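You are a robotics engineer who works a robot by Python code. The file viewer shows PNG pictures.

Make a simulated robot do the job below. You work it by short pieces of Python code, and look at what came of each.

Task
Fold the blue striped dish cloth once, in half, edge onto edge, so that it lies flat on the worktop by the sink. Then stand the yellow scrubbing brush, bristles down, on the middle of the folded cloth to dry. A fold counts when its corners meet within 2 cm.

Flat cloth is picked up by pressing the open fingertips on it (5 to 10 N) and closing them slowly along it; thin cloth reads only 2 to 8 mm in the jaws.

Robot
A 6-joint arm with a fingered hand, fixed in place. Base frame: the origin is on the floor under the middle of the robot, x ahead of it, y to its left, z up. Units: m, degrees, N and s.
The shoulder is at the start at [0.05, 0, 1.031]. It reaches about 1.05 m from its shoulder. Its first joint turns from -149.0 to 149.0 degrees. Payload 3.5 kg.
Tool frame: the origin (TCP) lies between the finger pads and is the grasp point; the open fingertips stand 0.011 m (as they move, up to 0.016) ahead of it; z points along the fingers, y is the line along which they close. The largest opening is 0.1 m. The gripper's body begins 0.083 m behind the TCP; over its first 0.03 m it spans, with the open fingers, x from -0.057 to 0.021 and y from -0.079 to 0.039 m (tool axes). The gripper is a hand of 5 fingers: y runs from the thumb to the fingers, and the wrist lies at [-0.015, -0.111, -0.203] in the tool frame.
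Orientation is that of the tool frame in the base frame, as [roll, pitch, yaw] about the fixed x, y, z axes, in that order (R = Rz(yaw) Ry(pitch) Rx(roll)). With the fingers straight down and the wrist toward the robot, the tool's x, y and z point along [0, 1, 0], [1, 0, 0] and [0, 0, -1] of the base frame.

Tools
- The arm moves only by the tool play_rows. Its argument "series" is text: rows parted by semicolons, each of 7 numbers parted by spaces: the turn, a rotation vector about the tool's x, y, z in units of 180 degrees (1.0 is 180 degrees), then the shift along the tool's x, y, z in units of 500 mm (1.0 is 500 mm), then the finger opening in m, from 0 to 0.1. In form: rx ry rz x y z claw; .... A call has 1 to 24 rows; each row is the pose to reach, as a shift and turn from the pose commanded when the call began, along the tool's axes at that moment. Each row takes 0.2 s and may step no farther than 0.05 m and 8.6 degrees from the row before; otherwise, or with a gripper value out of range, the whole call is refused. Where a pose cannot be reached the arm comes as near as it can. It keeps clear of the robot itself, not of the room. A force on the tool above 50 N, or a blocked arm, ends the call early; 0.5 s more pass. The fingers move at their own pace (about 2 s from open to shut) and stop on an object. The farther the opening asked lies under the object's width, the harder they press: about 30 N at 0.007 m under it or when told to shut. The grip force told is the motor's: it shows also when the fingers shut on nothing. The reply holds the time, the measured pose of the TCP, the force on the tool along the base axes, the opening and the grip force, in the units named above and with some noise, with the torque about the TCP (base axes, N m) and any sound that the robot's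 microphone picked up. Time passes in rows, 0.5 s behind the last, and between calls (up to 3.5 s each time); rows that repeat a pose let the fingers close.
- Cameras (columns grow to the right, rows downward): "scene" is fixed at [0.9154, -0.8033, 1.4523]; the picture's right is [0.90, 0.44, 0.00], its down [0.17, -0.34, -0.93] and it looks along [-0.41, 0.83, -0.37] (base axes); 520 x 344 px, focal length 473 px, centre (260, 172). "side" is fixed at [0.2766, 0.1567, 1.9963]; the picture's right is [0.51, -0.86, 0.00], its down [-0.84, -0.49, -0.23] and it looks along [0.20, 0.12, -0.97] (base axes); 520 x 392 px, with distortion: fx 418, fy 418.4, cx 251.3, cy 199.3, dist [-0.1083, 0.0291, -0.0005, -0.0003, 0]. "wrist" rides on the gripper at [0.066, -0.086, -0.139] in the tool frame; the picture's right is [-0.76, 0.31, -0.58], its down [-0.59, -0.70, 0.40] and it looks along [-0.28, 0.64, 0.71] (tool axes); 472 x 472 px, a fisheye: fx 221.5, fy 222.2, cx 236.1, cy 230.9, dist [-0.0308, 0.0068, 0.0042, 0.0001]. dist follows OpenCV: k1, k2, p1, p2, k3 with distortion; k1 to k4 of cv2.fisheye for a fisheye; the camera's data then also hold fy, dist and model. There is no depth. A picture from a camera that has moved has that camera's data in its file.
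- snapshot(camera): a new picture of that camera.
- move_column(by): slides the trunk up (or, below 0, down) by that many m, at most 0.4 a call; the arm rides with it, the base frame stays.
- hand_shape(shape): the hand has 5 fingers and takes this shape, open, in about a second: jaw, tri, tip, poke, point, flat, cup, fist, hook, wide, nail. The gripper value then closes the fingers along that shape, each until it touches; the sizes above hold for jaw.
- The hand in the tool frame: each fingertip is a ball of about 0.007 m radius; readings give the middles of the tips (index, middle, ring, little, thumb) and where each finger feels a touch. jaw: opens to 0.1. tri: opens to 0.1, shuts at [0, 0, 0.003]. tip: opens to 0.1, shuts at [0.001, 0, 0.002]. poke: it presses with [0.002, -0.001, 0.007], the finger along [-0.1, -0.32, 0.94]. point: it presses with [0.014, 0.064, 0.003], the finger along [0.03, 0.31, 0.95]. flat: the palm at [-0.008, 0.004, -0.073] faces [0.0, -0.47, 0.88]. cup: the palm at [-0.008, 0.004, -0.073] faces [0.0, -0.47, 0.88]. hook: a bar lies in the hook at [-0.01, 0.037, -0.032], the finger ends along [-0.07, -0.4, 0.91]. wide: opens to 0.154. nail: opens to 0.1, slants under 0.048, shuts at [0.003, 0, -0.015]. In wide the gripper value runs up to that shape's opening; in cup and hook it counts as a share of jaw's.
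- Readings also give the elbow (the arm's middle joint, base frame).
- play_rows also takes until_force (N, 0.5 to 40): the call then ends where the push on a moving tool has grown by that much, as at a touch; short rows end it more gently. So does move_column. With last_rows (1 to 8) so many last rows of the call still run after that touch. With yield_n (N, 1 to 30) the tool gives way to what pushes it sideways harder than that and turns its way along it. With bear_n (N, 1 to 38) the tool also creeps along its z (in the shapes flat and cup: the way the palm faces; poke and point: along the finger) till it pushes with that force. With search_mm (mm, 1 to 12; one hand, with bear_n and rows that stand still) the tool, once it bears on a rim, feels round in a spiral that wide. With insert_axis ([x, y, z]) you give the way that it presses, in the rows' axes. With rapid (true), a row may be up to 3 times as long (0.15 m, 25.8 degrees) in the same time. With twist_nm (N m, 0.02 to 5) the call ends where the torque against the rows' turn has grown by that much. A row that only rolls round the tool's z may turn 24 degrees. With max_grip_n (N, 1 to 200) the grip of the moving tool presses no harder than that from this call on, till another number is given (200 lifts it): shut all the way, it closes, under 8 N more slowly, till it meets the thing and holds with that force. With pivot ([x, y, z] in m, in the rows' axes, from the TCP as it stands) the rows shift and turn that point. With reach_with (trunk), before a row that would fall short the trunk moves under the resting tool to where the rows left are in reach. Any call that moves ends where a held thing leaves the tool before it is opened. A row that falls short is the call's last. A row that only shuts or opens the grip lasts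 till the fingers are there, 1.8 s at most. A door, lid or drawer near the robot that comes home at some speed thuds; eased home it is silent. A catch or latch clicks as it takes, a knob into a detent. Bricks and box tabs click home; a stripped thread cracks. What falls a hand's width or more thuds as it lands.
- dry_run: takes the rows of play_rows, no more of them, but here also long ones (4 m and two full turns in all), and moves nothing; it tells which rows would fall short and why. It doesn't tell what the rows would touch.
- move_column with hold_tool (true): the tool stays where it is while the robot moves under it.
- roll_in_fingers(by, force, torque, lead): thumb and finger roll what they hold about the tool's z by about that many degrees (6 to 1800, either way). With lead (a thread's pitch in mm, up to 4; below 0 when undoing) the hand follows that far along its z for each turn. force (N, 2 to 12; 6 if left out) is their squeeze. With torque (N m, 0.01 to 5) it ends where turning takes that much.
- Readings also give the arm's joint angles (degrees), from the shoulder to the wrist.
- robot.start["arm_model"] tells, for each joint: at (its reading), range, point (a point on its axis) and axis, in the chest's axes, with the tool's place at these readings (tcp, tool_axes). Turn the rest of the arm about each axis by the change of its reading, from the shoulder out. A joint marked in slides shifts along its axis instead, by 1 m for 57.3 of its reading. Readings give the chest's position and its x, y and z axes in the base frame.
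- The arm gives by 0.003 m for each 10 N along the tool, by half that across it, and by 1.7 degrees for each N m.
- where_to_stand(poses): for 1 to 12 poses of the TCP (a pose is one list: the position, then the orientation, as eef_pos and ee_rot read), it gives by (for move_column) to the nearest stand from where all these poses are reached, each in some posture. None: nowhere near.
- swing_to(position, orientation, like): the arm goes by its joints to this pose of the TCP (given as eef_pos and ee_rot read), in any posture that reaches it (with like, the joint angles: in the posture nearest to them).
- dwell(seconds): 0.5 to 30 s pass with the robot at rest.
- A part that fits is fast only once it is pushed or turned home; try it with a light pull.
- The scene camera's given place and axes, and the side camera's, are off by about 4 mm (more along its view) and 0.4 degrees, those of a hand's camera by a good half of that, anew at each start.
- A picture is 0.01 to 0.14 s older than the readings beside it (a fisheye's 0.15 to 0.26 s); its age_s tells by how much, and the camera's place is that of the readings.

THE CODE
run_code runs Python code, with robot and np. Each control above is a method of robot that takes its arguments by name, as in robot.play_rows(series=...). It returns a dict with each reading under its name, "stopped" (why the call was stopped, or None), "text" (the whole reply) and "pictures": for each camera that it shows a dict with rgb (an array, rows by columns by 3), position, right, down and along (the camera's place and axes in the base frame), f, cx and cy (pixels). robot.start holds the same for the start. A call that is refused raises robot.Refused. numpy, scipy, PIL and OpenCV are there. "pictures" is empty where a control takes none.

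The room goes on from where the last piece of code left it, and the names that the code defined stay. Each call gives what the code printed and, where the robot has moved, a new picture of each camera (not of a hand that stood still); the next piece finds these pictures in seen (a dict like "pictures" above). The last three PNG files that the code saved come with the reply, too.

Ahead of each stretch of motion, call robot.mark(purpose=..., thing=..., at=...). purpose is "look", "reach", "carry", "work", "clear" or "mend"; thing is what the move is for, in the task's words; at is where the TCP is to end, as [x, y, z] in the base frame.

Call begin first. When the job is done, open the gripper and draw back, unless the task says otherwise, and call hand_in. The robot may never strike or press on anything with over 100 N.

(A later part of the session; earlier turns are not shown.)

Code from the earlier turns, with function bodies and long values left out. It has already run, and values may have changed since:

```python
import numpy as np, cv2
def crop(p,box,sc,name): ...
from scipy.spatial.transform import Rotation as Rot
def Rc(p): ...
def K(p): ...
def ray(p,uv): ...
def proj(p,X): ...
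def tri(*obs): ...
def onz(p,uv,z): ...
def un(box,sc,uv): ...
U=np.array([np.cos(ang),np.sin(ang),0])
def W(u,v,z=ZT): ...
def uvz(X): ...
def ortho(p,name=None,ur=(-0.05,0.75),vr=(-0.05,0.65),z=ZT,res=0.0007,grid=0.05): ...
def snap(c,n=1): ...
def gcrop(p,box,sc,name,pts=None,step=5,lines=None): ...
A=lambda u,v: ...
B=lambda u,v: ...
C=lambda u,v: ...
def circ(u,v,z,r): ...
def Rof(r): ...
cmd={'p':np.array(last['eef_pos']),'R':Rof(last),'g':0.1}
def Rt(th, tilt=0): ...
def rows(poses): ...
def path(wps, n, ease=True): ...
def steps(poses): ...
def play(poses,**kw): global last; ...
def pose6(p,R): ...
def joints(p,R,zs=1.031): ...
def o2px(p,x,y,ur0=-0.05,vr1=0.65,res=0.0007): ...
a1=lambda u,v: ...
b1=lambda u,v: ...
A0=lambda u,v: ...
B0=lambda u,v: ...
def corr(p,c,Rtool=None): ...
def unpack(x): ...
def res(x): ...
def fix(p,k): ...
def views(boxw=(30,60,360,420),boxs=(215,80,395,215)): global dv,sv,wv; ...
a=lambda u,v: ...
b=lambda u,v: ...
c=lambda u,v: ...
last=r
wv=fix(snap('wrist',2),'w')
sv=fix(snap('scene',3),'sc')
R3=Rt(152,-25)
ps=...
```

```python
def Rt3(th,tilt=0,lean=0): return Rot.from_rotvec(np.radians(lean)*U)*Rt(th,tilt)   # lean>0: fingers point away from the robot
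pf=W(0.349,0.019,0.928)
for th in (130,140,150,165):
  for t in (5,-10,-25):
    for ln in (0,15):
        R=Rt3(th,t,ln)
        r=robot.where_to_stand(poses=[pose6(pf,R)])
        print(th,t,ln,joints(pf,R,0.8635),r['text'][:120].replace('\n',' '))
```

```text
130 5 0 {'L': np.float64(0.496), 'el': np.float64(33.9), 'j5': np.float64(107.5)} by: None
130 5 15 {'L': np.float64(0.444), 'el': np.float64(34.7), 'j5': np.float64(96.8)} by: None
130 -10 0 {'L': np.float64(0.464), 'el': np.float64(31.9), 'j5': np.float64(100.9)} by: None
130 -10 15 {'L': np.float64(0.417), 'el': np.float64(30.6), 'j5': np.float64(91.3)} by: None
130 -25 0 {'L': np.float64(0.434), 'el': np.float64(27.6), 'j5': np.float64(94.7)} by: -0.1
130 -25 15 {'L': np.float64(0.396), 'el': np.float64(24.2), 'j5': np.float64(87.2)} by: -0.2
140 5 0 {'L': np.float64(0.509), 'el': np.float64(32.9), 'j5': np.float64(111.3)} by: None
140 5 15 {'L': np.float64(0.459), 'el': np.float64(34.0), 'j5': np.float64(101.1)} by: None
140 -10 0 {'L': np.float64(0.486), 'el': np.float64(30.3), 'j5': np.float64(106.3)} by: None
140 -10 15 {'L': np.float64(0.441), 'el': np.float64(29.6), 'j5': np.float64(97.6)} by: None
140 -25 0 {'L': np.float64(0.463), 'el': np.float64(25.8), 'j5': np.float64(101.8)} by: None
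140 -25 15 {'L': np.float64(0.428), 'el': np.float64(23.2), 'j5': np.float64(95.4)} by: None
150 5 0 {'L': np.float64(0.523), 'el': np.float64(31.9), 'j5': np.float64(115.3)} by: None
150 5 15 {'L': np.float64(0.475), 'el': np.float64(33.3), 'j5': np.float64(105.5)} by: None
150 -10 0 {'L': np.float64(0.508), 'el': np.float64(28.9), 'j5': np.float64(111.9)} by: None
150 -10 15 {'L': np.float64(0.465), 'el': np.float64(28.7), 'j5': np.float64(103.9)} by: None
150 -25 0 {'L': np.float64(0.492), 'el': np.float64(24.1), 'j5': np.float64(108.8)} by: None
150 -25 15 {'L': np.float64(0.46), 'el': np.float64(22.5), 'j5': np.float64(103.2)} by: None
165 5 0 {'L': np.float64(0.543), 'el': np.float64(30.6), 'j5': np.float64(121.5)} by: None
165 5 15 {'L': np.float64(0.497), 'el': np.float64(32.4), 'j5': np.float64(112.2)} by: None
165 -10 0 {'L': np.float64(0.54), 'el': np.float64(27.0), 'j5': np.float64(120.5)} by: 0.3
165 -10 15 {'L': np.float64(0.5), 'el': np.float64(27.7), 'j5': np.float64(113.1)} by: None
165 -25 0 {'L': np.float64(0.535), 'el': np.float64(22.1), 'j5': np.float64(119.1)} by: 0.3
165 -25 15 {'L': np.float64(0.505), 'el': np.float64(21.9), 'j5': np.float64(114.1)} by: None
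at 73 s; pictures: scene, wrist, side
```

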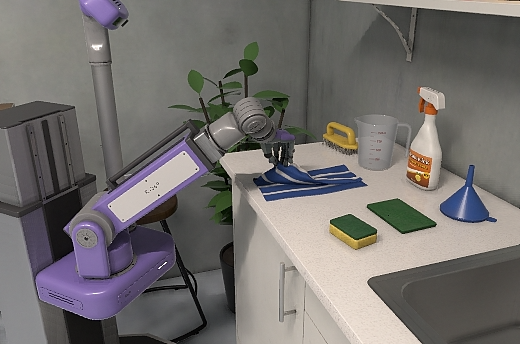

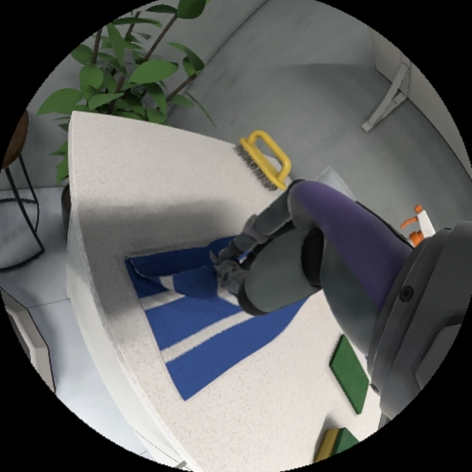

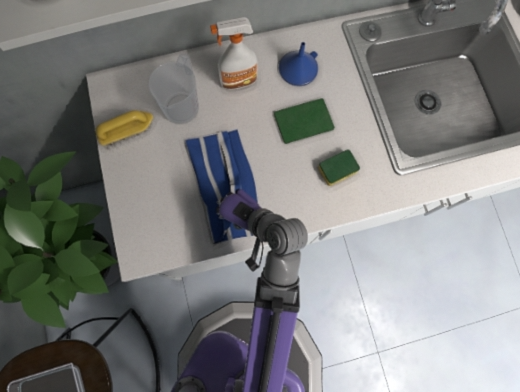

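```python
R3=Rt(123,-20);pf=W(0.350,0.019,0.929)
robot.mark(purpose='work',thing='blue striped dish cloth',at=list(map(float,pf)))
ps=path([(W(0.338,0.036,0.96),Rt(123,-18),0),(pf,R3,0)],9)
r=play(ps,reach_with='trunk')
wv=fix(snap('wrist',2),'w');gcrop(wv,(110,130,380,440),3,'b.png')
sv=fix(snap('scene',3),'sc');gcrop(sv,(245,130,375,210),8,'c.png')
dv=fix(snap('side',3),'sd');ortho(dv,'a.png',ur=(0.2,0.5),vr=(-0.05,0.35),z=0.914,res=0.0004,grid=0.02)
```

```text
t: 79.6
eef_pos: [0.4197, 0.2454, 0.9278]
ee_rot: [159.9, -0.3, 172.2]
ft_force: [-0.4, 0.2, 0.1]
wrist_torque: [-0.02, 0.02, -0.02]
gripper_width: 0.0081
grip_force: 14.6
shape: jaw
fingertips: [[0.0056, 0.0125, 0.0024], [-0.0107, 0.0082, 0.0029], [-0.0274, 0.0055, 0.0002], [-0.0418, 0.0082, -0.0122], [0.0029, 0.0, -0.0017]]
joint angles: [-11.1, 130.7, 0.0, 0.4, 53.6, -98.6, -46.2]
elbow: [0.339, 0.0559, 1.0114]
joints allow a turn about the tool's z of: [0.0, 0.0]
moved under the tool (ahead, left, up): [0.0, 0.0, -0.1]
trunk travel left (down, up): [-0.256, 0.454]
chest position: [0.0006, 0.0014, 0.7631]
chest axes: [[1.0, 0.0, -0.0003], [0.0, 1.0, -0.0009], [0.0003, 0.0009, 1.0]]
uvz [0.3511 0.0183 0.9278] cmd [0.35  0.019 0.929]
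at 80 s; pictures: scene, wrist, side, b.png, c.png, a.png
```

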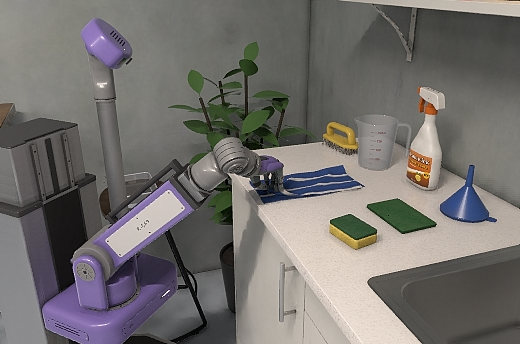

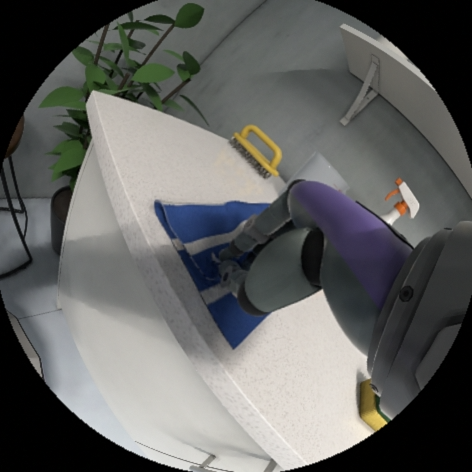

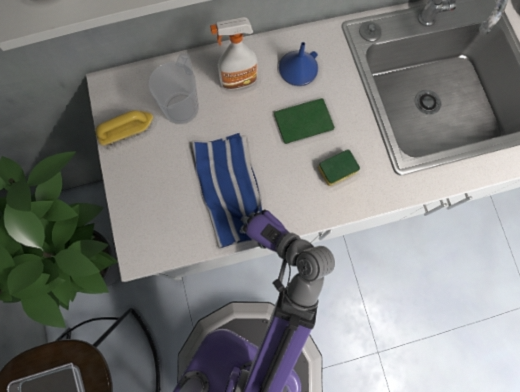

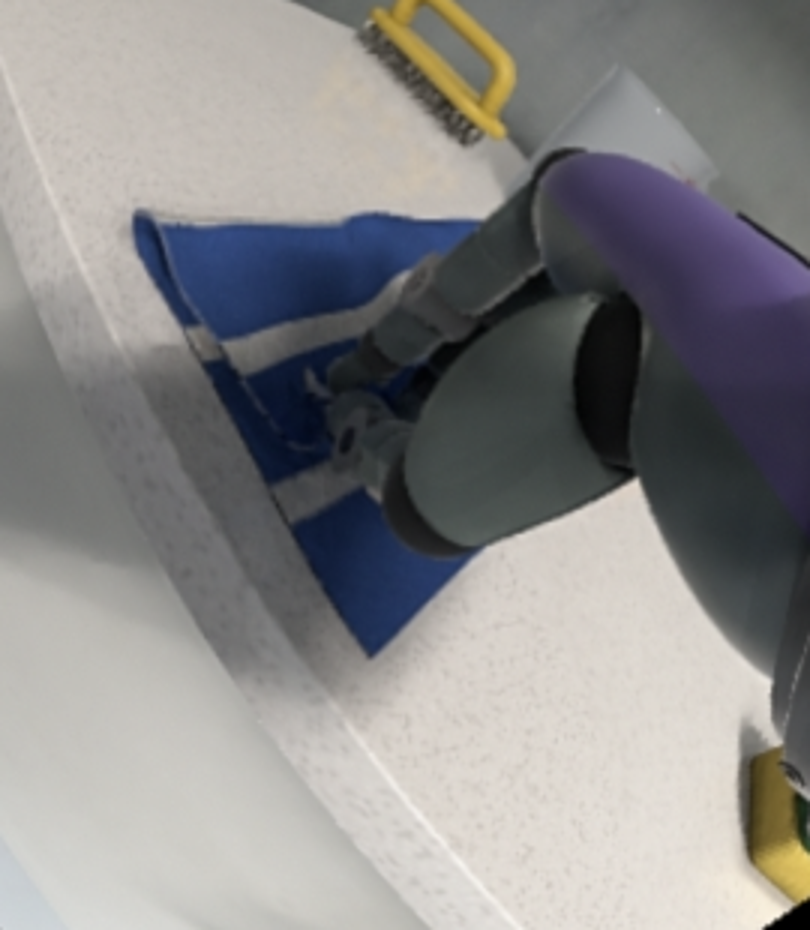

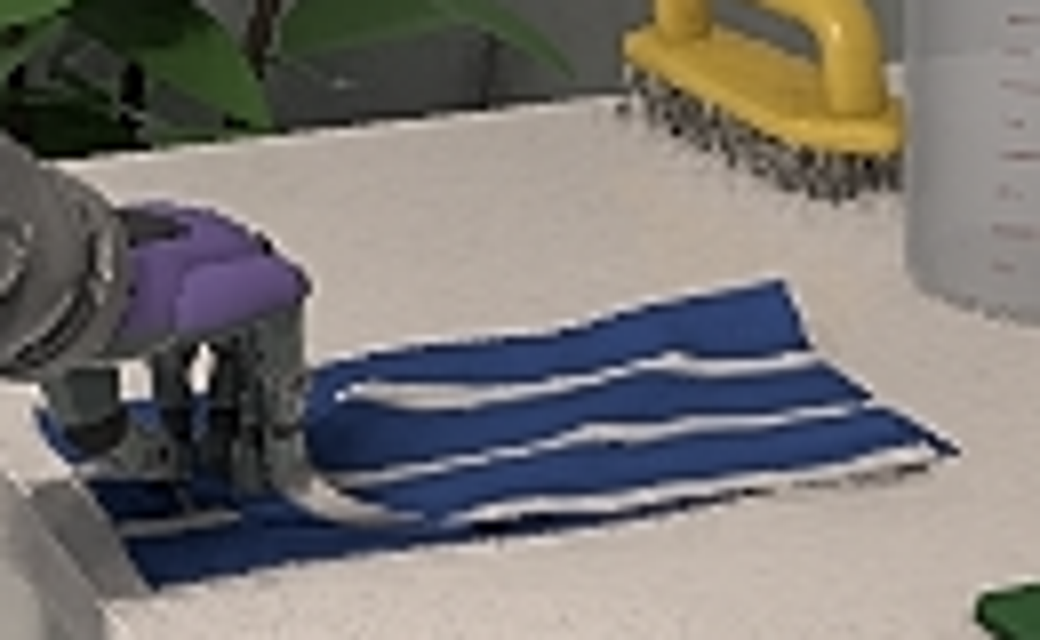

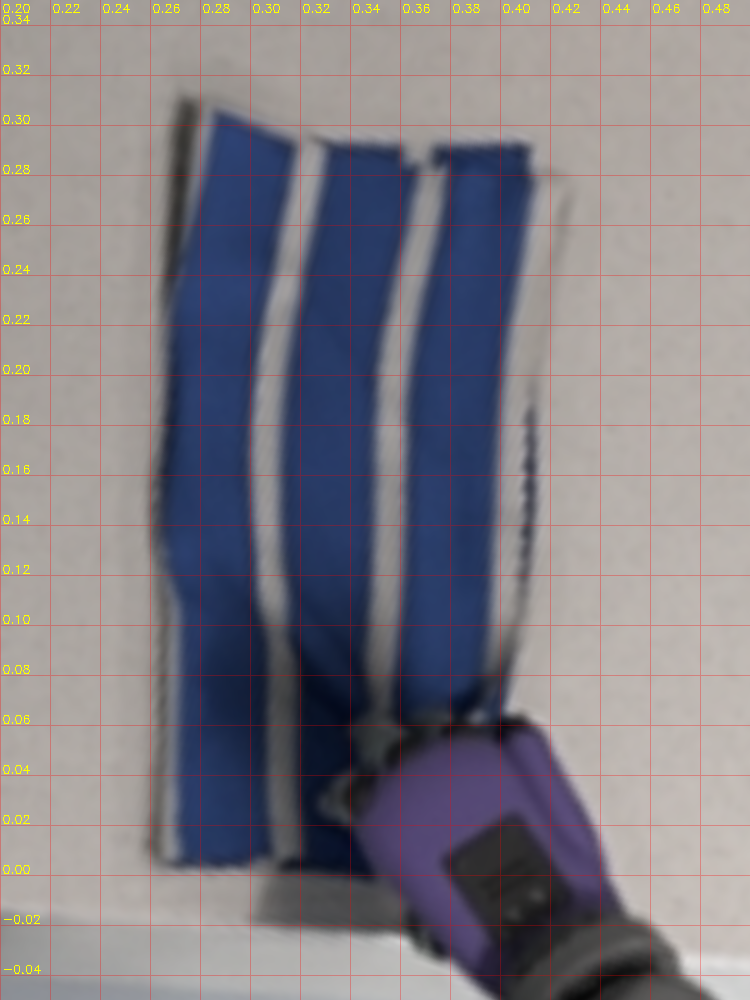

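```python
wv=fix(snap('wrist',5),'w');q=dict(wv);q['rgb']=(255*np.clip(wv['rgb']/200.,0,1)**0.65).astype(np.uint8)
gcrop(q,(145,190,275,360),6,'a.png')
ortho(q,'b.png',ur=(0.23,0.43),vr=(-0.04,0.12),z=0.911,res=0.0002,grid=0.01)
dv=fix(snap('side',6),'sd');q=dict(dv);q['rgb']=(255*np.clip(dv['rgb']/200.,0,1)**0.8).astype(np.uint8);gcrop(q,(180,120,290,260),7,'c.png')
print(uvz(wv['position']))
```

```text
[ 0.3672 -0.1227  1.0288]
at 80 s; pictures: a.png, b.png, c.png
```

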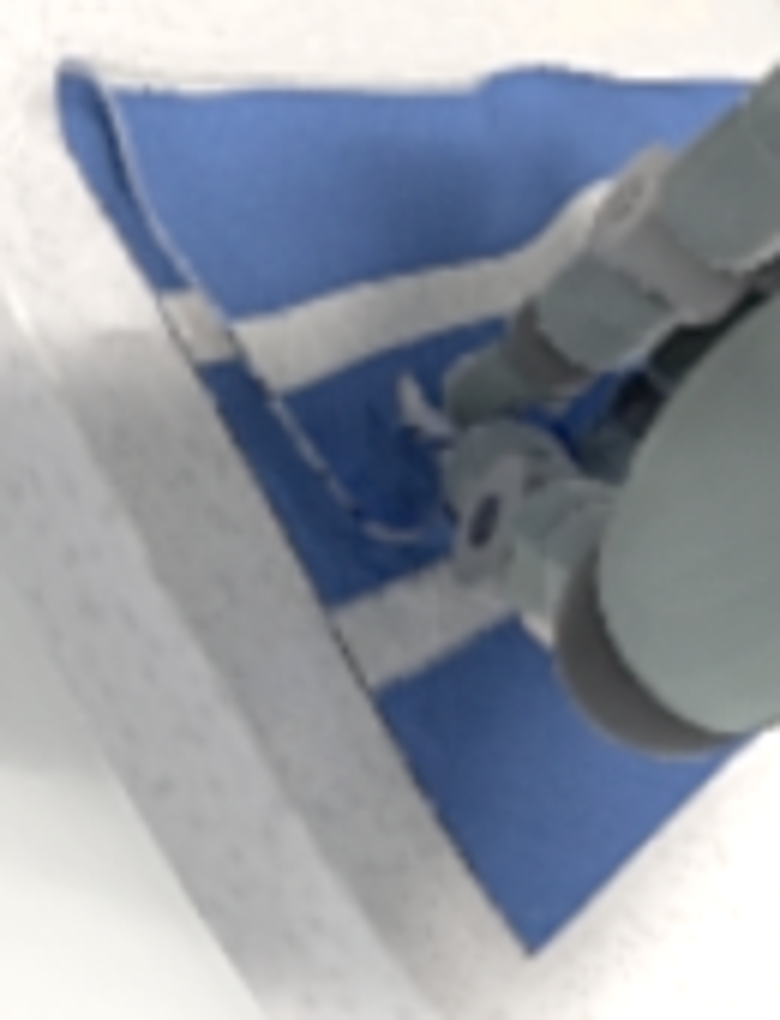

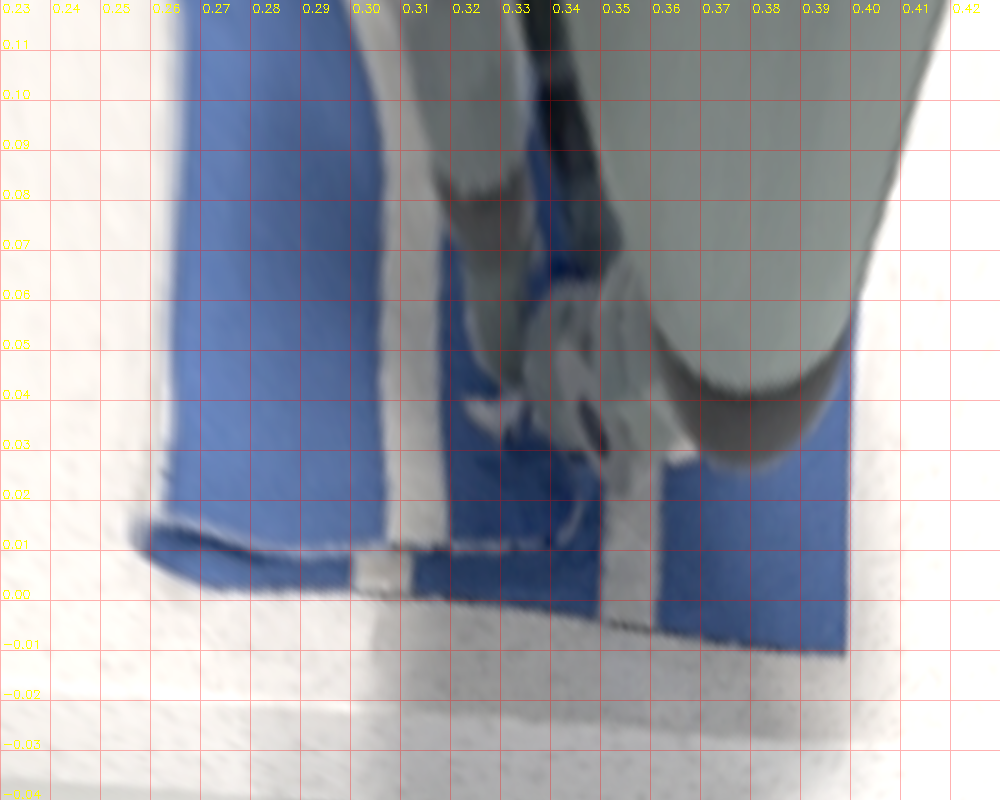

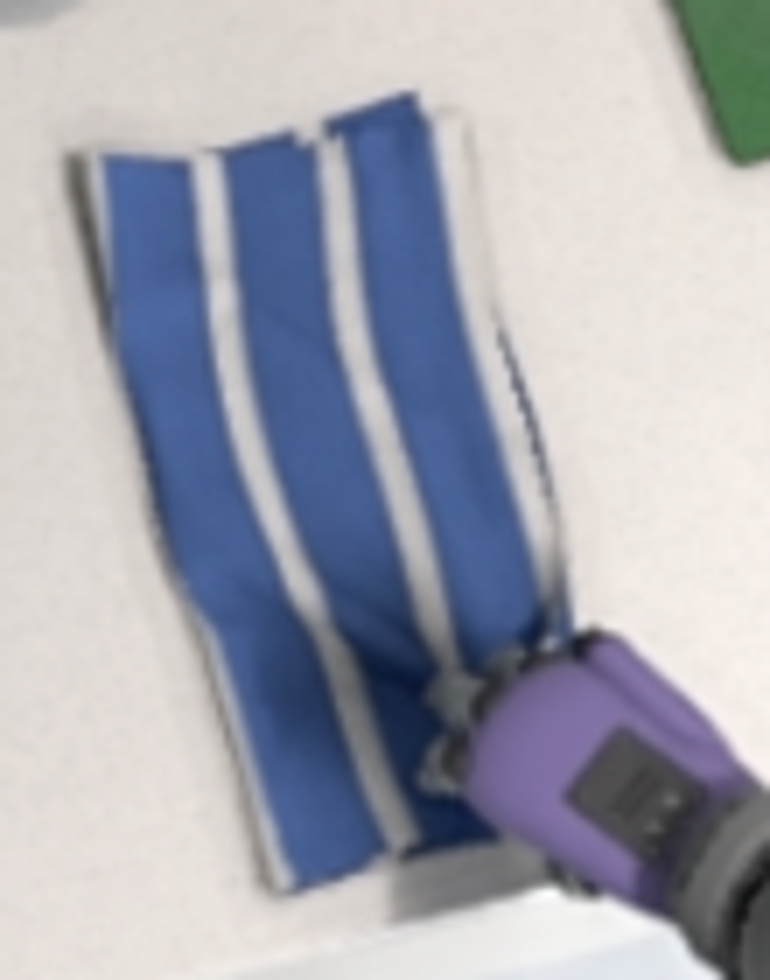

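```python
cmd.update(p=np.array(last['eef_pos']),R=Rof(last))
R4=Rt(119,-15);pf=W(0.333,0.018,0.928)
ps=path([(W(0.340,0.022,0.944),Rt(119,-18),0),(W(0.331,0.021,0.942),R4,0),(pf,R4,0)],7)
print([joints(p,R,0.7631) for p,R,g in ps[::3]])
d=robot.dry_run(series=rows(ps))['text'];print(d)
if d.startswith('every'):
    robot.mark(purpose='work',thing='blue striped dish cloth',at=list(map(float,pf)))
    r=play(ps)
    wv=fix(snap('wrist',3),'w');q=dict(wv);q['rgb']=(255*np.clip(wv['rgb']/200.,0,1)**0.65).astype(np.uint8)
    ortho(q,'b.png',ur=(0.23,0.43),vr=(-0.04,0.12),z=0.911,res=0.0002,grid=0.01)
    dv=fix(snap('side',3),'sd');ortho(dv,'a.png',ur=(0.2,0.5),vr=(-0.05,0.35),z=0.914,res=0.0004,grid=0.02)
    sv=fix(snap('scene',3),'sc');gcrop(sv,(245,130,375,210),8,'c.png')
```

```text
[{'L': np.float64(0.486), 'el': np.float64(41.6), 'j5': np.float64(98.1)}, {'L': np.float64(0.493), 'el': np.float64(44.4), 'j5': np.float64(98.9)}, {'L': np.float64(0.483), 'el': np.float64(43.5), 'j5': np.float64(98.8)}]
every row is in reach
fingertips at the last pose, as now bent (base frame): [[0.403, 0.273, 0.929], [0.418, 0.264, 0.928], [0.434, 0.258, 0.931], [0.448, 0.254, 0.943], [0.404, 0.258, 0.931]]
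t: 81.4
eef_pos: [0.4051, 0.2587, 0.9295]
ee_rot: [164.9, 0.4, 168.1]
ft_force: [0.1, -0.2, 0.6]
wrist_torque: [0.02, 0.02, 0.05]
gripper_width: 0.0081
grip_force: 15.2
shape: jaw
fingertips: [[0.0056, 0.0125, 0.0024], [-0.0107, 0.0082, 0.0029], [-0.0274, 0.0055, 0.0002], [-0.0418, 0.0082, -0.0122], [0.0029, 0.0, -0.0017]]
joint angles: [-16.2, 133.5, 0.0, 0.2, 44.7, -98.6, -40.7]
elbow: [0.3154, 0.0779, 1.0284]
joints allow a turn about the tool's z of: [0.0, -10.0]
trunk travel left (down, up): [-0.256, 0.454]
chest position: [0.0006, 0.0015, 0.7631]
chest axes: [[1.0, 0.0, -0.0002], [0.0, 1.0, -0.001], [0.0002, 0.001, 1.0]]
uvz [0.3313 0.0188 0.9295] cmd [0.333 0.018 0.928]
at 81 s; pictures: scene, wrist, side, b.png, a.png, c.png
```

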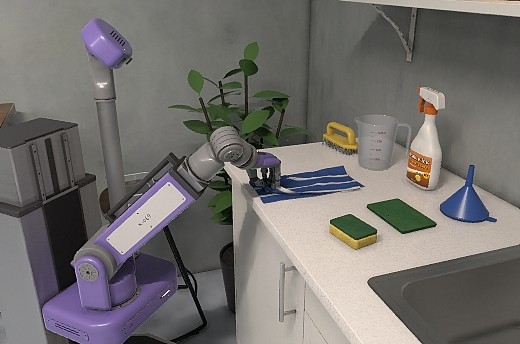

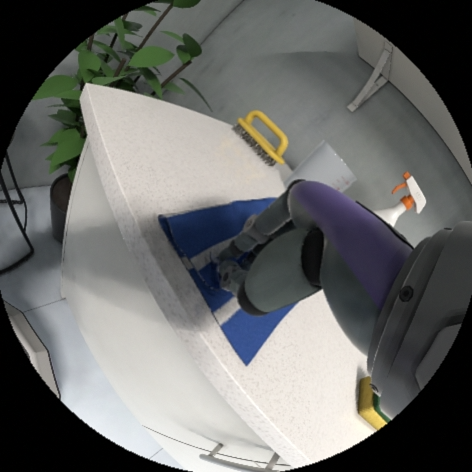

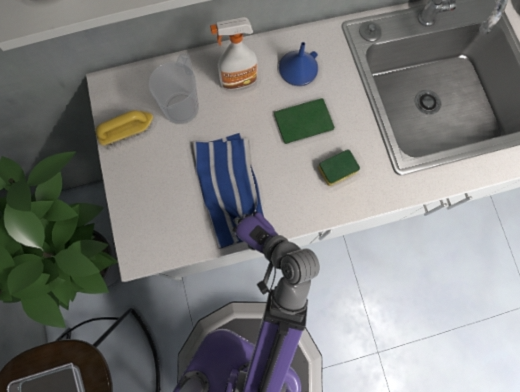

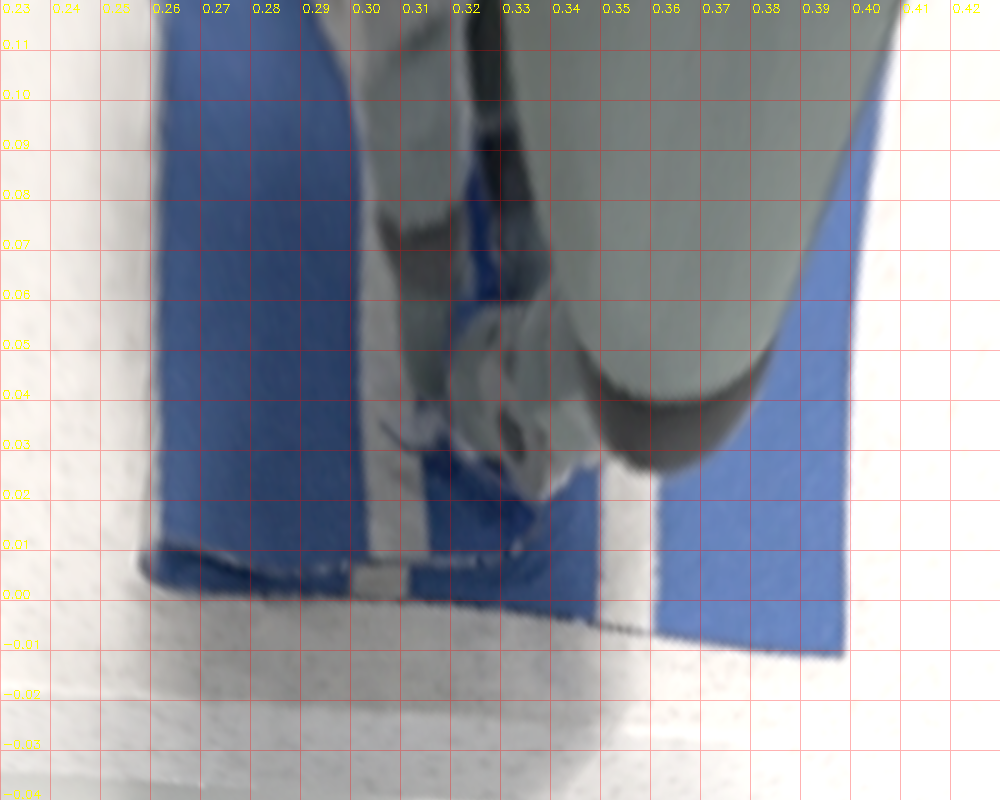

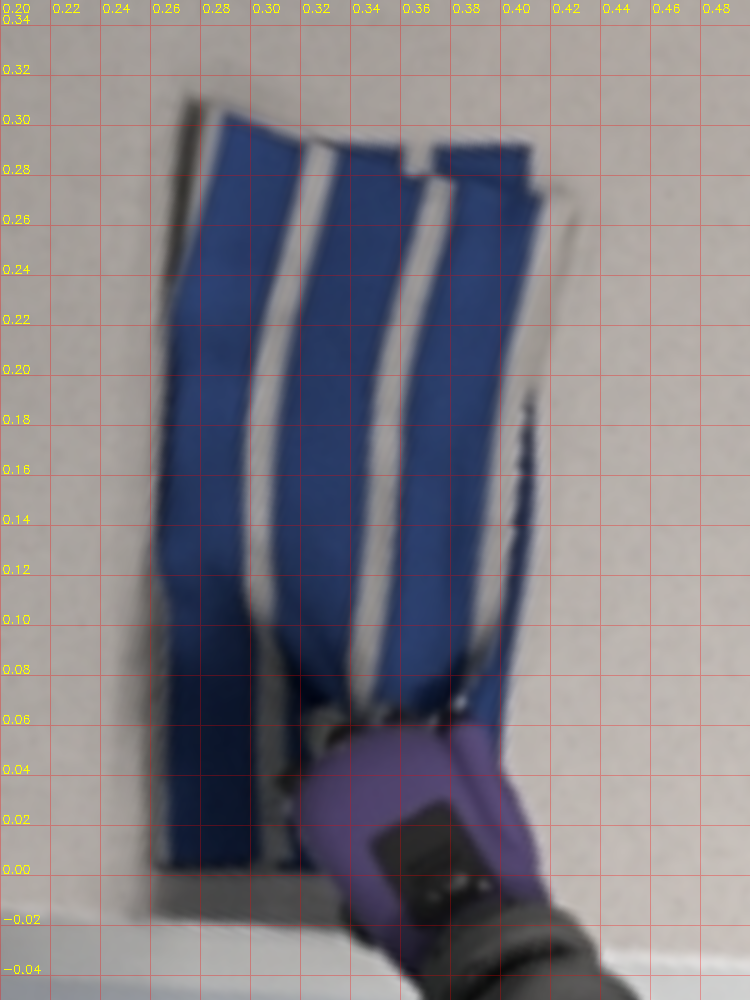

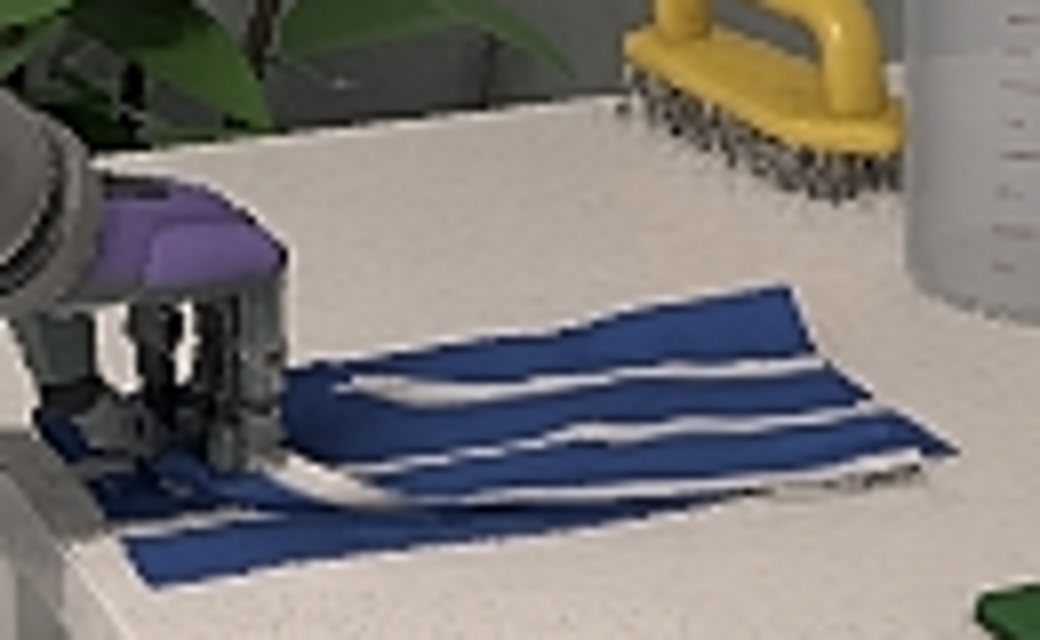

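```python
ps=[(W(0.334,0.016,0.927),Rt(118,-14),0.016),(W(0.338,0.013,0.926),Rt(116,-12),0.026),(W(0.344,0.009,0.925),Rt(114,-9),0.032),(W(0.354,0.004,0.925),Rt(112,-6),0.032),(W(0.366,-0.002,0.925),Rt(110,-4),0.032),(W(0.380,-0.008,0.925),Rt(108,-2),0.032),(W(0.394,-0.013,0.926),Rt(106,0),0.032),(W(0.406,-0.016,0.930),Rt(104,0),0.032),(W(0.412,-0.016,0.938),Rt(102,0),0.032)]
print([ (joints(p,R,0.7631)['L'],joints(p,R,0.7631)['el']) for p,R,g in ps])
d=robot.dry_run(series=rows(ps))['text'];print(d)
```

```text
[(np.float64(0.482), np.float64(43.8)), (np.float64(0.484), np.float64(44.3)), (np.float64(0.489), np.float64(44.9)), (np.float64(0.496), np.float64(45.3)), (np.float64(0.5), np.float64(45.5)), (np.float64(0.505), np.float64(45.6)), (np.float64(0.512), np.float64(45.6)), (np.float64(0.516), np.float64(45.8)), (np.float64(0.522), np.float64(46.4))]
every row is in reach
fingertips at the last pose, as now bent (base frame): [[0.444, 0.195, 0.936], [0.457, 0.183, 0.936], [0.47, 0.173, 0.939], [0.484, 0.167, 0.951], [0.441, 0.182, 0.941]]
at 81 s; pictures: scene, wrist, side
```

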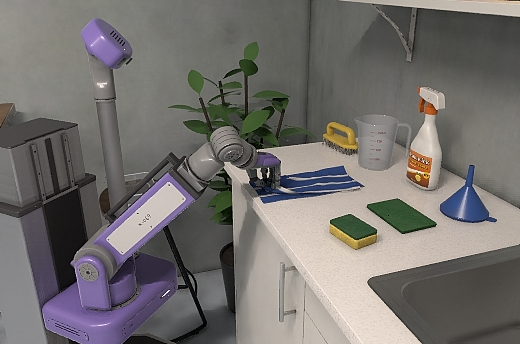

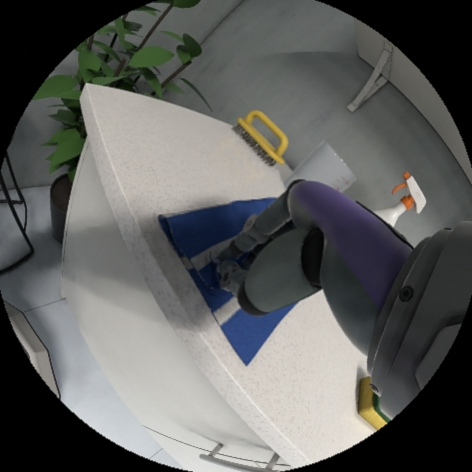

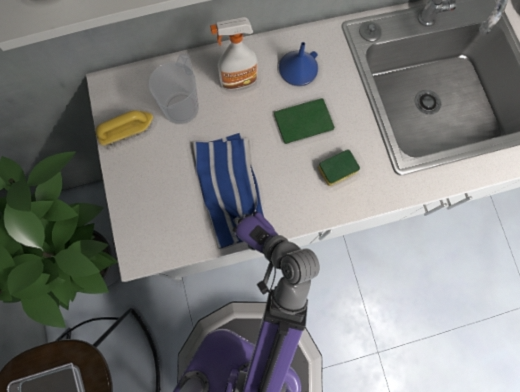

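```python
ps=[(p+[0,0,0.002],R,g) for p,R,g in ps]
robot.mark(purpose='clear',thing='blue striped dish cloth',at=list(map(float,ps[-1][0])))
rest=ps[5:]
r=play(ps[:5])
def look3():
    global wv,dv,sv
    wv=fix(snap('wrist',3),'w');q=dict(wv);q['rgb']=(255*np.clip(wv['rgb']/210.,0,1)**0.7).astype(np.uint8)
    gcrop(q,(120,150,340,390),4,'b.png')
    dv=fix(snap('side',3),'sd');ortho(dv,'a.png',ur=(0.2,0.5),vr=(-0.05,0.35),z=0.913,res=0.0004,grid=0.02)
    sv=fix(snap('scene',3),'sc');gcrop(sv,(245,130,375,210),8,'c.png')
look3()
```

```text
t: 82.8
eef_pos: [0.4162, 0.2223, 0.9288]
ee_rot: [175.7, 0.0, 158.7]
ft_force: [-0.5, -1.3, -0.3]
wrist_torque: [-0.01, -0.01, 0.0]
gripper_width: 0.0275
grip_force: 0.0
shape: jaw
fingertips: [[0.0058, 0.0234, 0.0038], [-0.0109, 0.0234, 0.0042], [-0.0265, 0.0239, 0.0003], [-0.042, 0.0251, -0.0113], [0.0003, -0.0234, 0.0026]]
joint angles: [-16.2, 135.8, 0.0, 1.2, 32.8, -105.0, -35.0]
elbow: [0.3179, 0.0788, 1.0507]
joints allow a turn about the tool's z of: [10.0, -10.0]
trunk travel left (down, up): [-0.256, 0.454]
chest position: [0.0006, 0.0014, 0.7631]
chest axes: [[1.0, 0.0, -0.0002], [0.0, 1.0, -0.0009], [0.0002, 0.0009, 1.0]]
uvz [ 0.3636 -0.0014  0.9288] cmd [ 0.366 -0.002  0.927]
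at 83 s; pictures: scene, wrist, side, b.png, a.png, c.png
```

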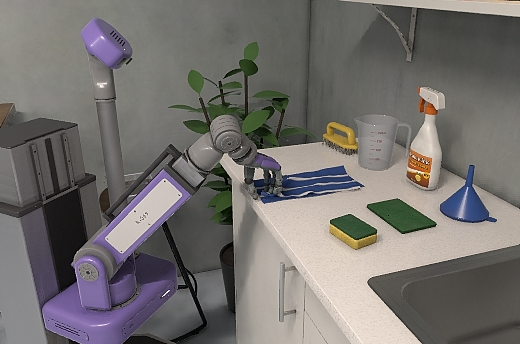

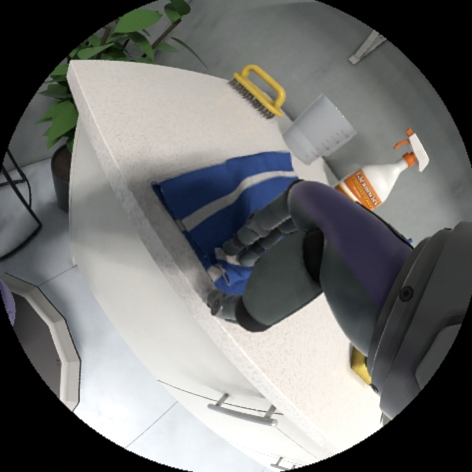

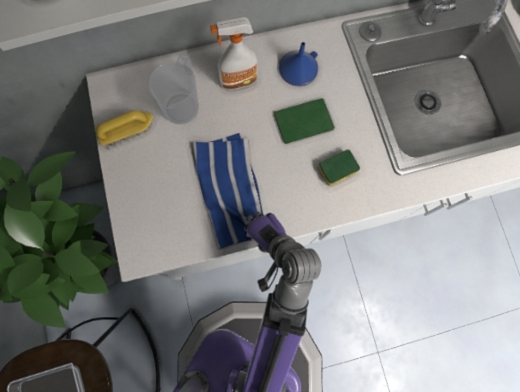

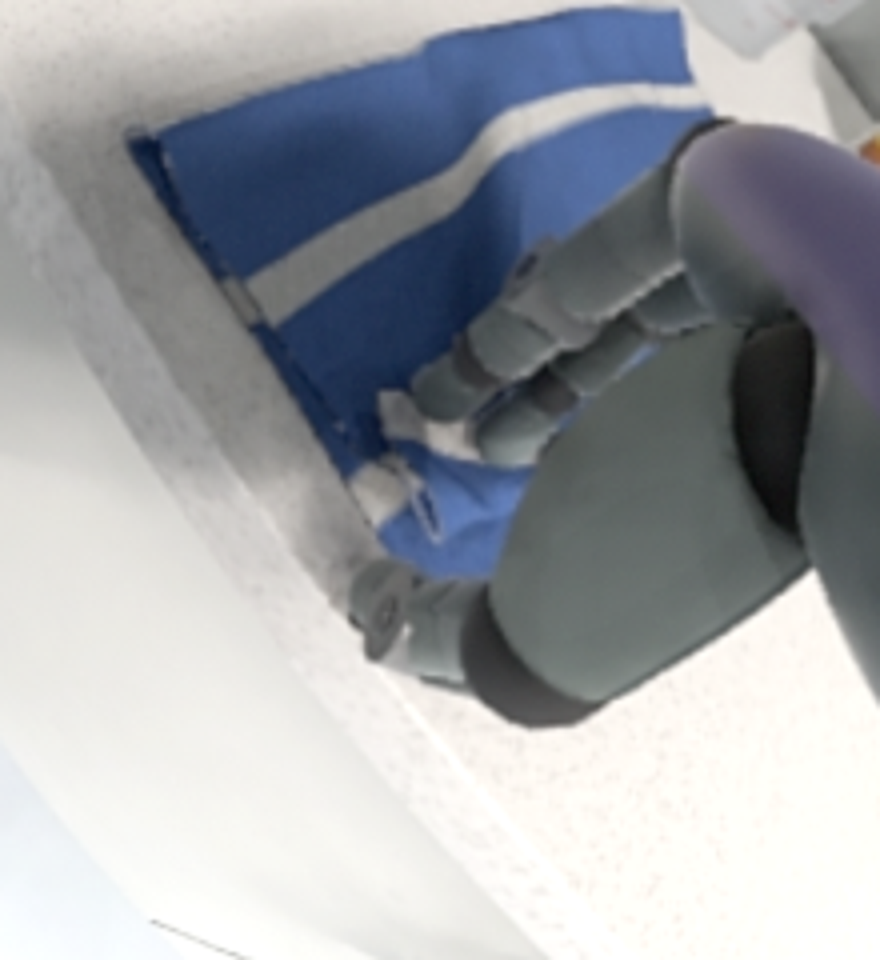

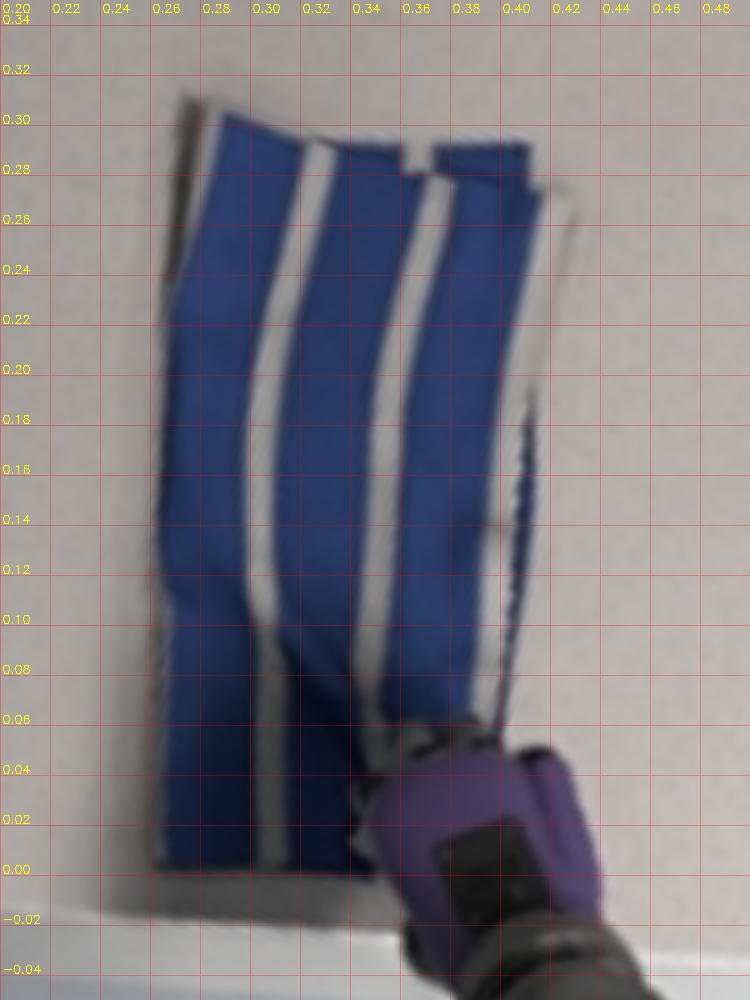

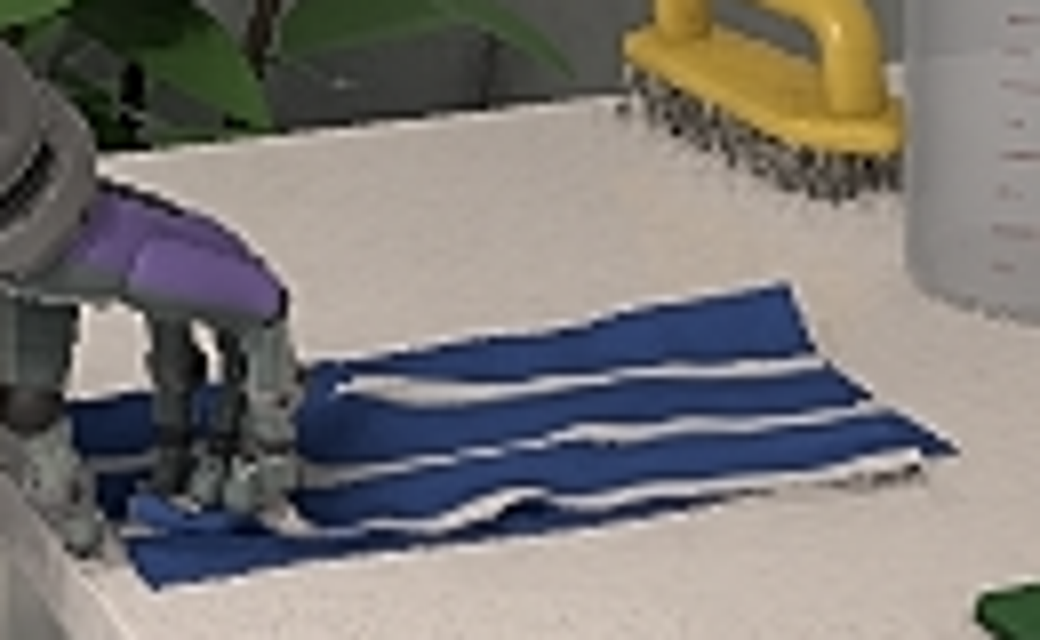

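```python
ps=[(W(0.374,-0.006,0.9245),Rt(109,-2),0.032),(W(0.384,-0.012,0.9245),Rt(108,-1),0.032),(W(0.395,-0.019,0.9245),Rt(107,0),0.032),(W(0.406,-0.026,0.9245),Rt(106,0),0.032),(W(0.417,-0.031,0.926),Rt(104,0),0.032),(W(0.424,-0.033,0.932),Rt(102,0),0.032)]
d=robot.dry_run(series=rows(ps))['text'];print(d)
if d.startswith('every'):
    robot.mark(purpose='work',thing='blue striped dish cloth',at=list(map(float,ps[-1][0])))
    r=play(ps);look3()
```

```text
every row is in reach
fingertips at the last pose, as now bent (base frame): [[0.447, 0.183, 0.929], [0.462, 0.175, 0.929], [0.476, 0.168, 0.933], [0.49, 0.162, 0.944], [0.429, 0.139, 0.93]]
t: 84.4
eef_pos: [0.4424, 0.161, 0.9333]
ee_rot: [179.8, 0.1, 151.0]
ft_force: [-0.5, 0.4, 0.9]
wrist_torque: [-0.02, -0.02, 0.01]
gripper_width: 0.028
grip_force: 0.0
shape: jaw
fingertips: [[0.0058, 0.0234, 0.0038], [-0.0115, 0.0244, 0.0035], [-0.0265, 0.0239, 0.0003], [-0.042, 0.0251, -0.0113], [0.0003, -0.0234, 0.0026]]
joint angles: [-8.8, 136.4, 0.0, 2.0, 30.3, -108.6, -35.2]
elbow: [0.3306, 0.0444, 1.0627]
joints allow a turn about the tool's z of: [10.0, -10.0]
trunk travel left (down, up): [-0.256, 0.454]
chest position: [0.0006, 0.0014, 0.7631]
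chest axes: [[1.0, 0.0, -0.0003], [0.0, 1.0, -0.0009], [0.0003, 0.0009, 1.0]]
uvz [ 0.4236 -0.0305  0.9333] cmd [ 0.424 -0.033  0.932]
at 84 s; pictures: scene, wrist, side, b.png, a.png, c.png
```

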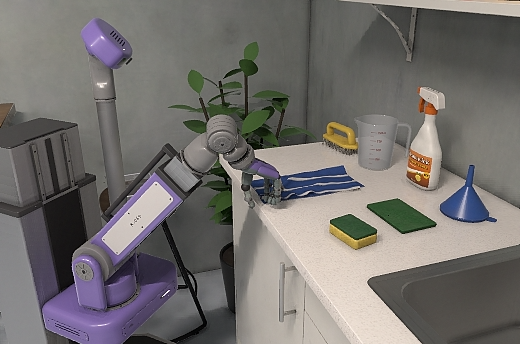

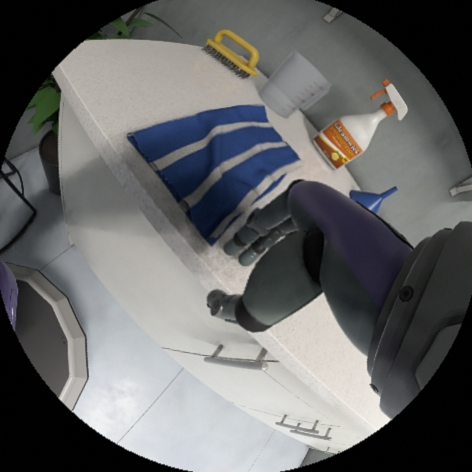

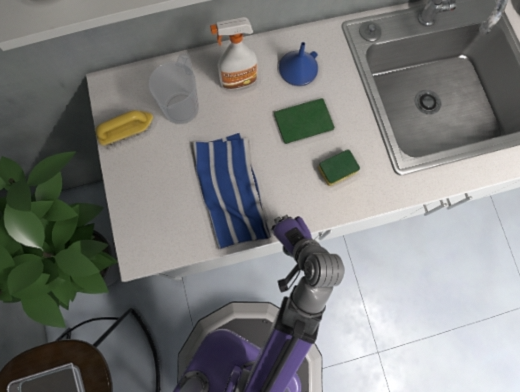

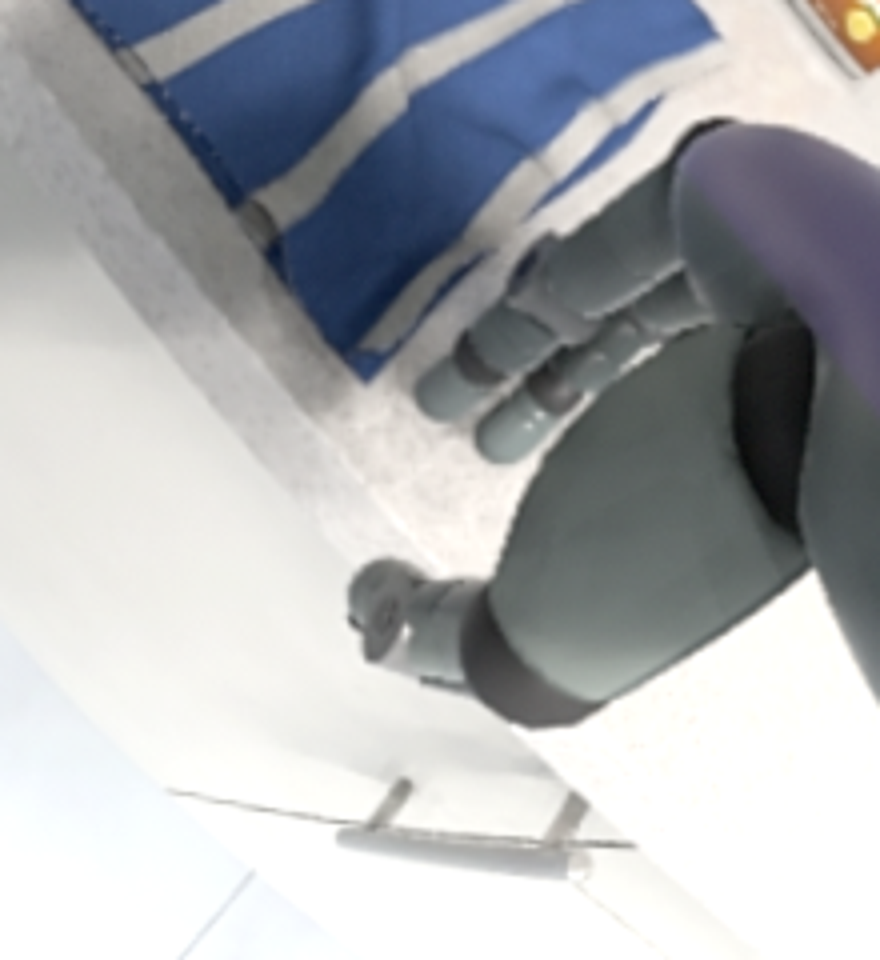

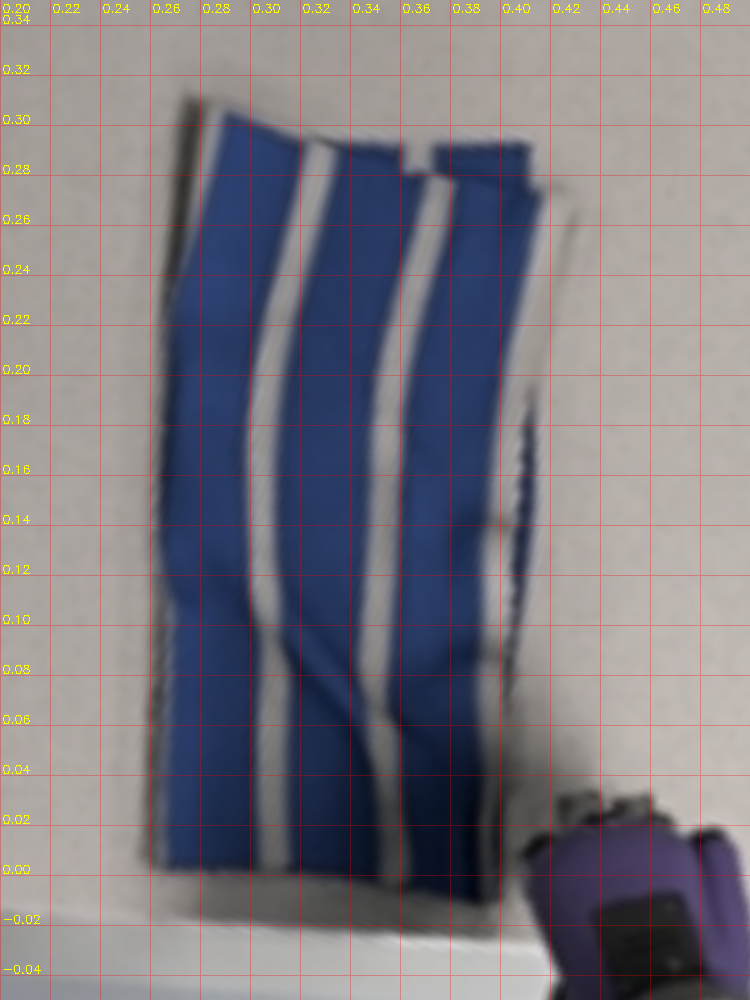

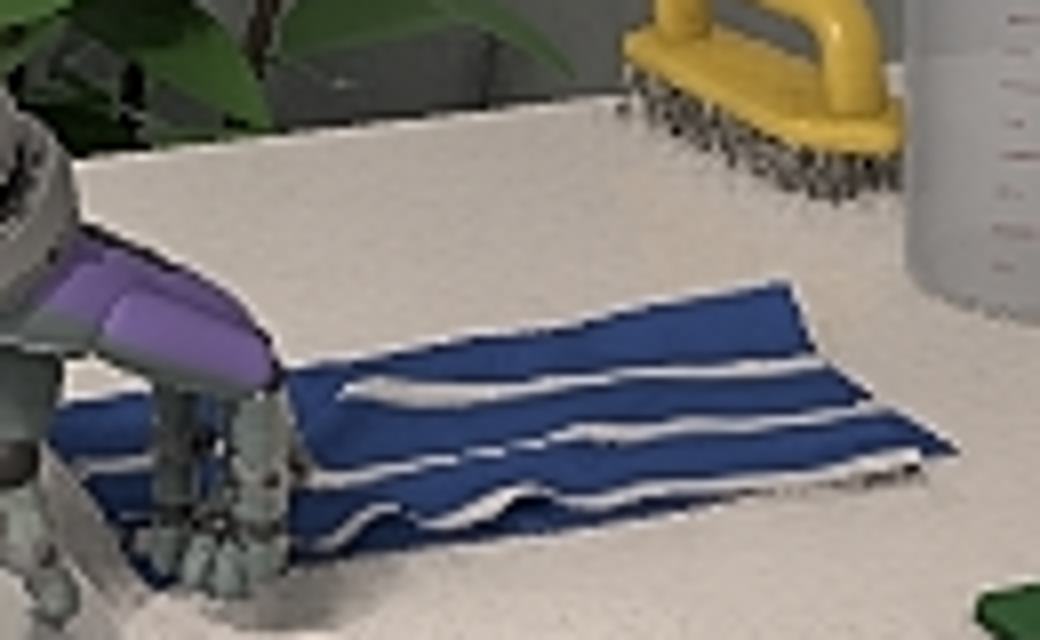

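```python
robot.mark(purpose='mend',thing='blue striped dish cloth',at=list(map(float,W(0.423,0.293,0.928))))
r=robot.move_column(by=0.15);last=r;print(r['eef_pos'],r['ee_rot'],r['chest position'])
cmd.update(p=np.array(last['eef_pos']),R=Rof(last))
R5=Rt(90,-12)
ps=path([(W(0.424,0.16,1.04),Rt(95,-7),0.043),(W(0.423,0.293,0.955),R5,0.05)],13);print(steps(ps))
d=robot.dry_run(series=rows(ps))['text'];print(d)
if d.startswith('every'):
    r=play(ps)
    wv=fix(snap('wrist',3),'w');ortho(wv,'a.png',ur=(0.24,0.48),vr=(0.12,0.34),z=0.912,res=0.00025,grid=0.01)
    gcrop(wv,(100,200,340,440),4,'b.png')
    sv=fix(snap('scene',3),'sc');gcrop(sv,(245,130,395,210),7,'c.png')
```

```text
[0.4428, 0.16, 1.0827] [179.8, 0.2, 151.0] [-0.0006, 0.0004, 0.9104]
(np.float64(0.03485125228253301), np.float64(1.7159459549008795))
every row is in reach
fingertips at the last pose, as now bent (base frame): [[0.664, 0.427, 0.956], [0.678, 0.416, 0.957], [0.689, 0.405, 0.96], [0.7, 0.394, 0.971], [0.639, 0.388, 0.948]]
t: 90.2
eef_pos: [0.6532, 0.4059, 0.953]
ee_rot: [168.3, 0.0, 138.8]
ft_force: [1.4, -0.4, -0.8]
wrist_torque: [0.02, 0.01, 0.0]
gripper_width: 0.0491
grip_force: 0.0
shape: jaw
fingertips: [[0.0062, 0.0323, 0.0046], [-0.0107, 0.0318, 0.0043], [-0.0286, 0.0319, -0.0003], [-0.0426, 0.0338, -0.0122], [-0.0015, -0.0306, 0.003]]
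joint angles: [-28.6, 110.6, 0.0, 8.5, 16.8, -64.6, -21.0]
elbow: [0.4824, 0.2373, 1.0966]
joints allow a turn about the tool's z of: [130.0, -40.0]
trunk travel left (down, up): [-0.406, 0.304]
chest position: [-0.0002, 0.0009, 0.9104]
chest axes: [[1.0, 0.0, -0.0007], [0.0, 1.0, -0.0014], [0.0007, 0.0014, 1.0]]
uvz [0.422  0.2927 0.953 ] cmd [0.423 0.293 0.955]
at 90 s; pictures: scene, wrist, side, a.png, b.png, c.png
```

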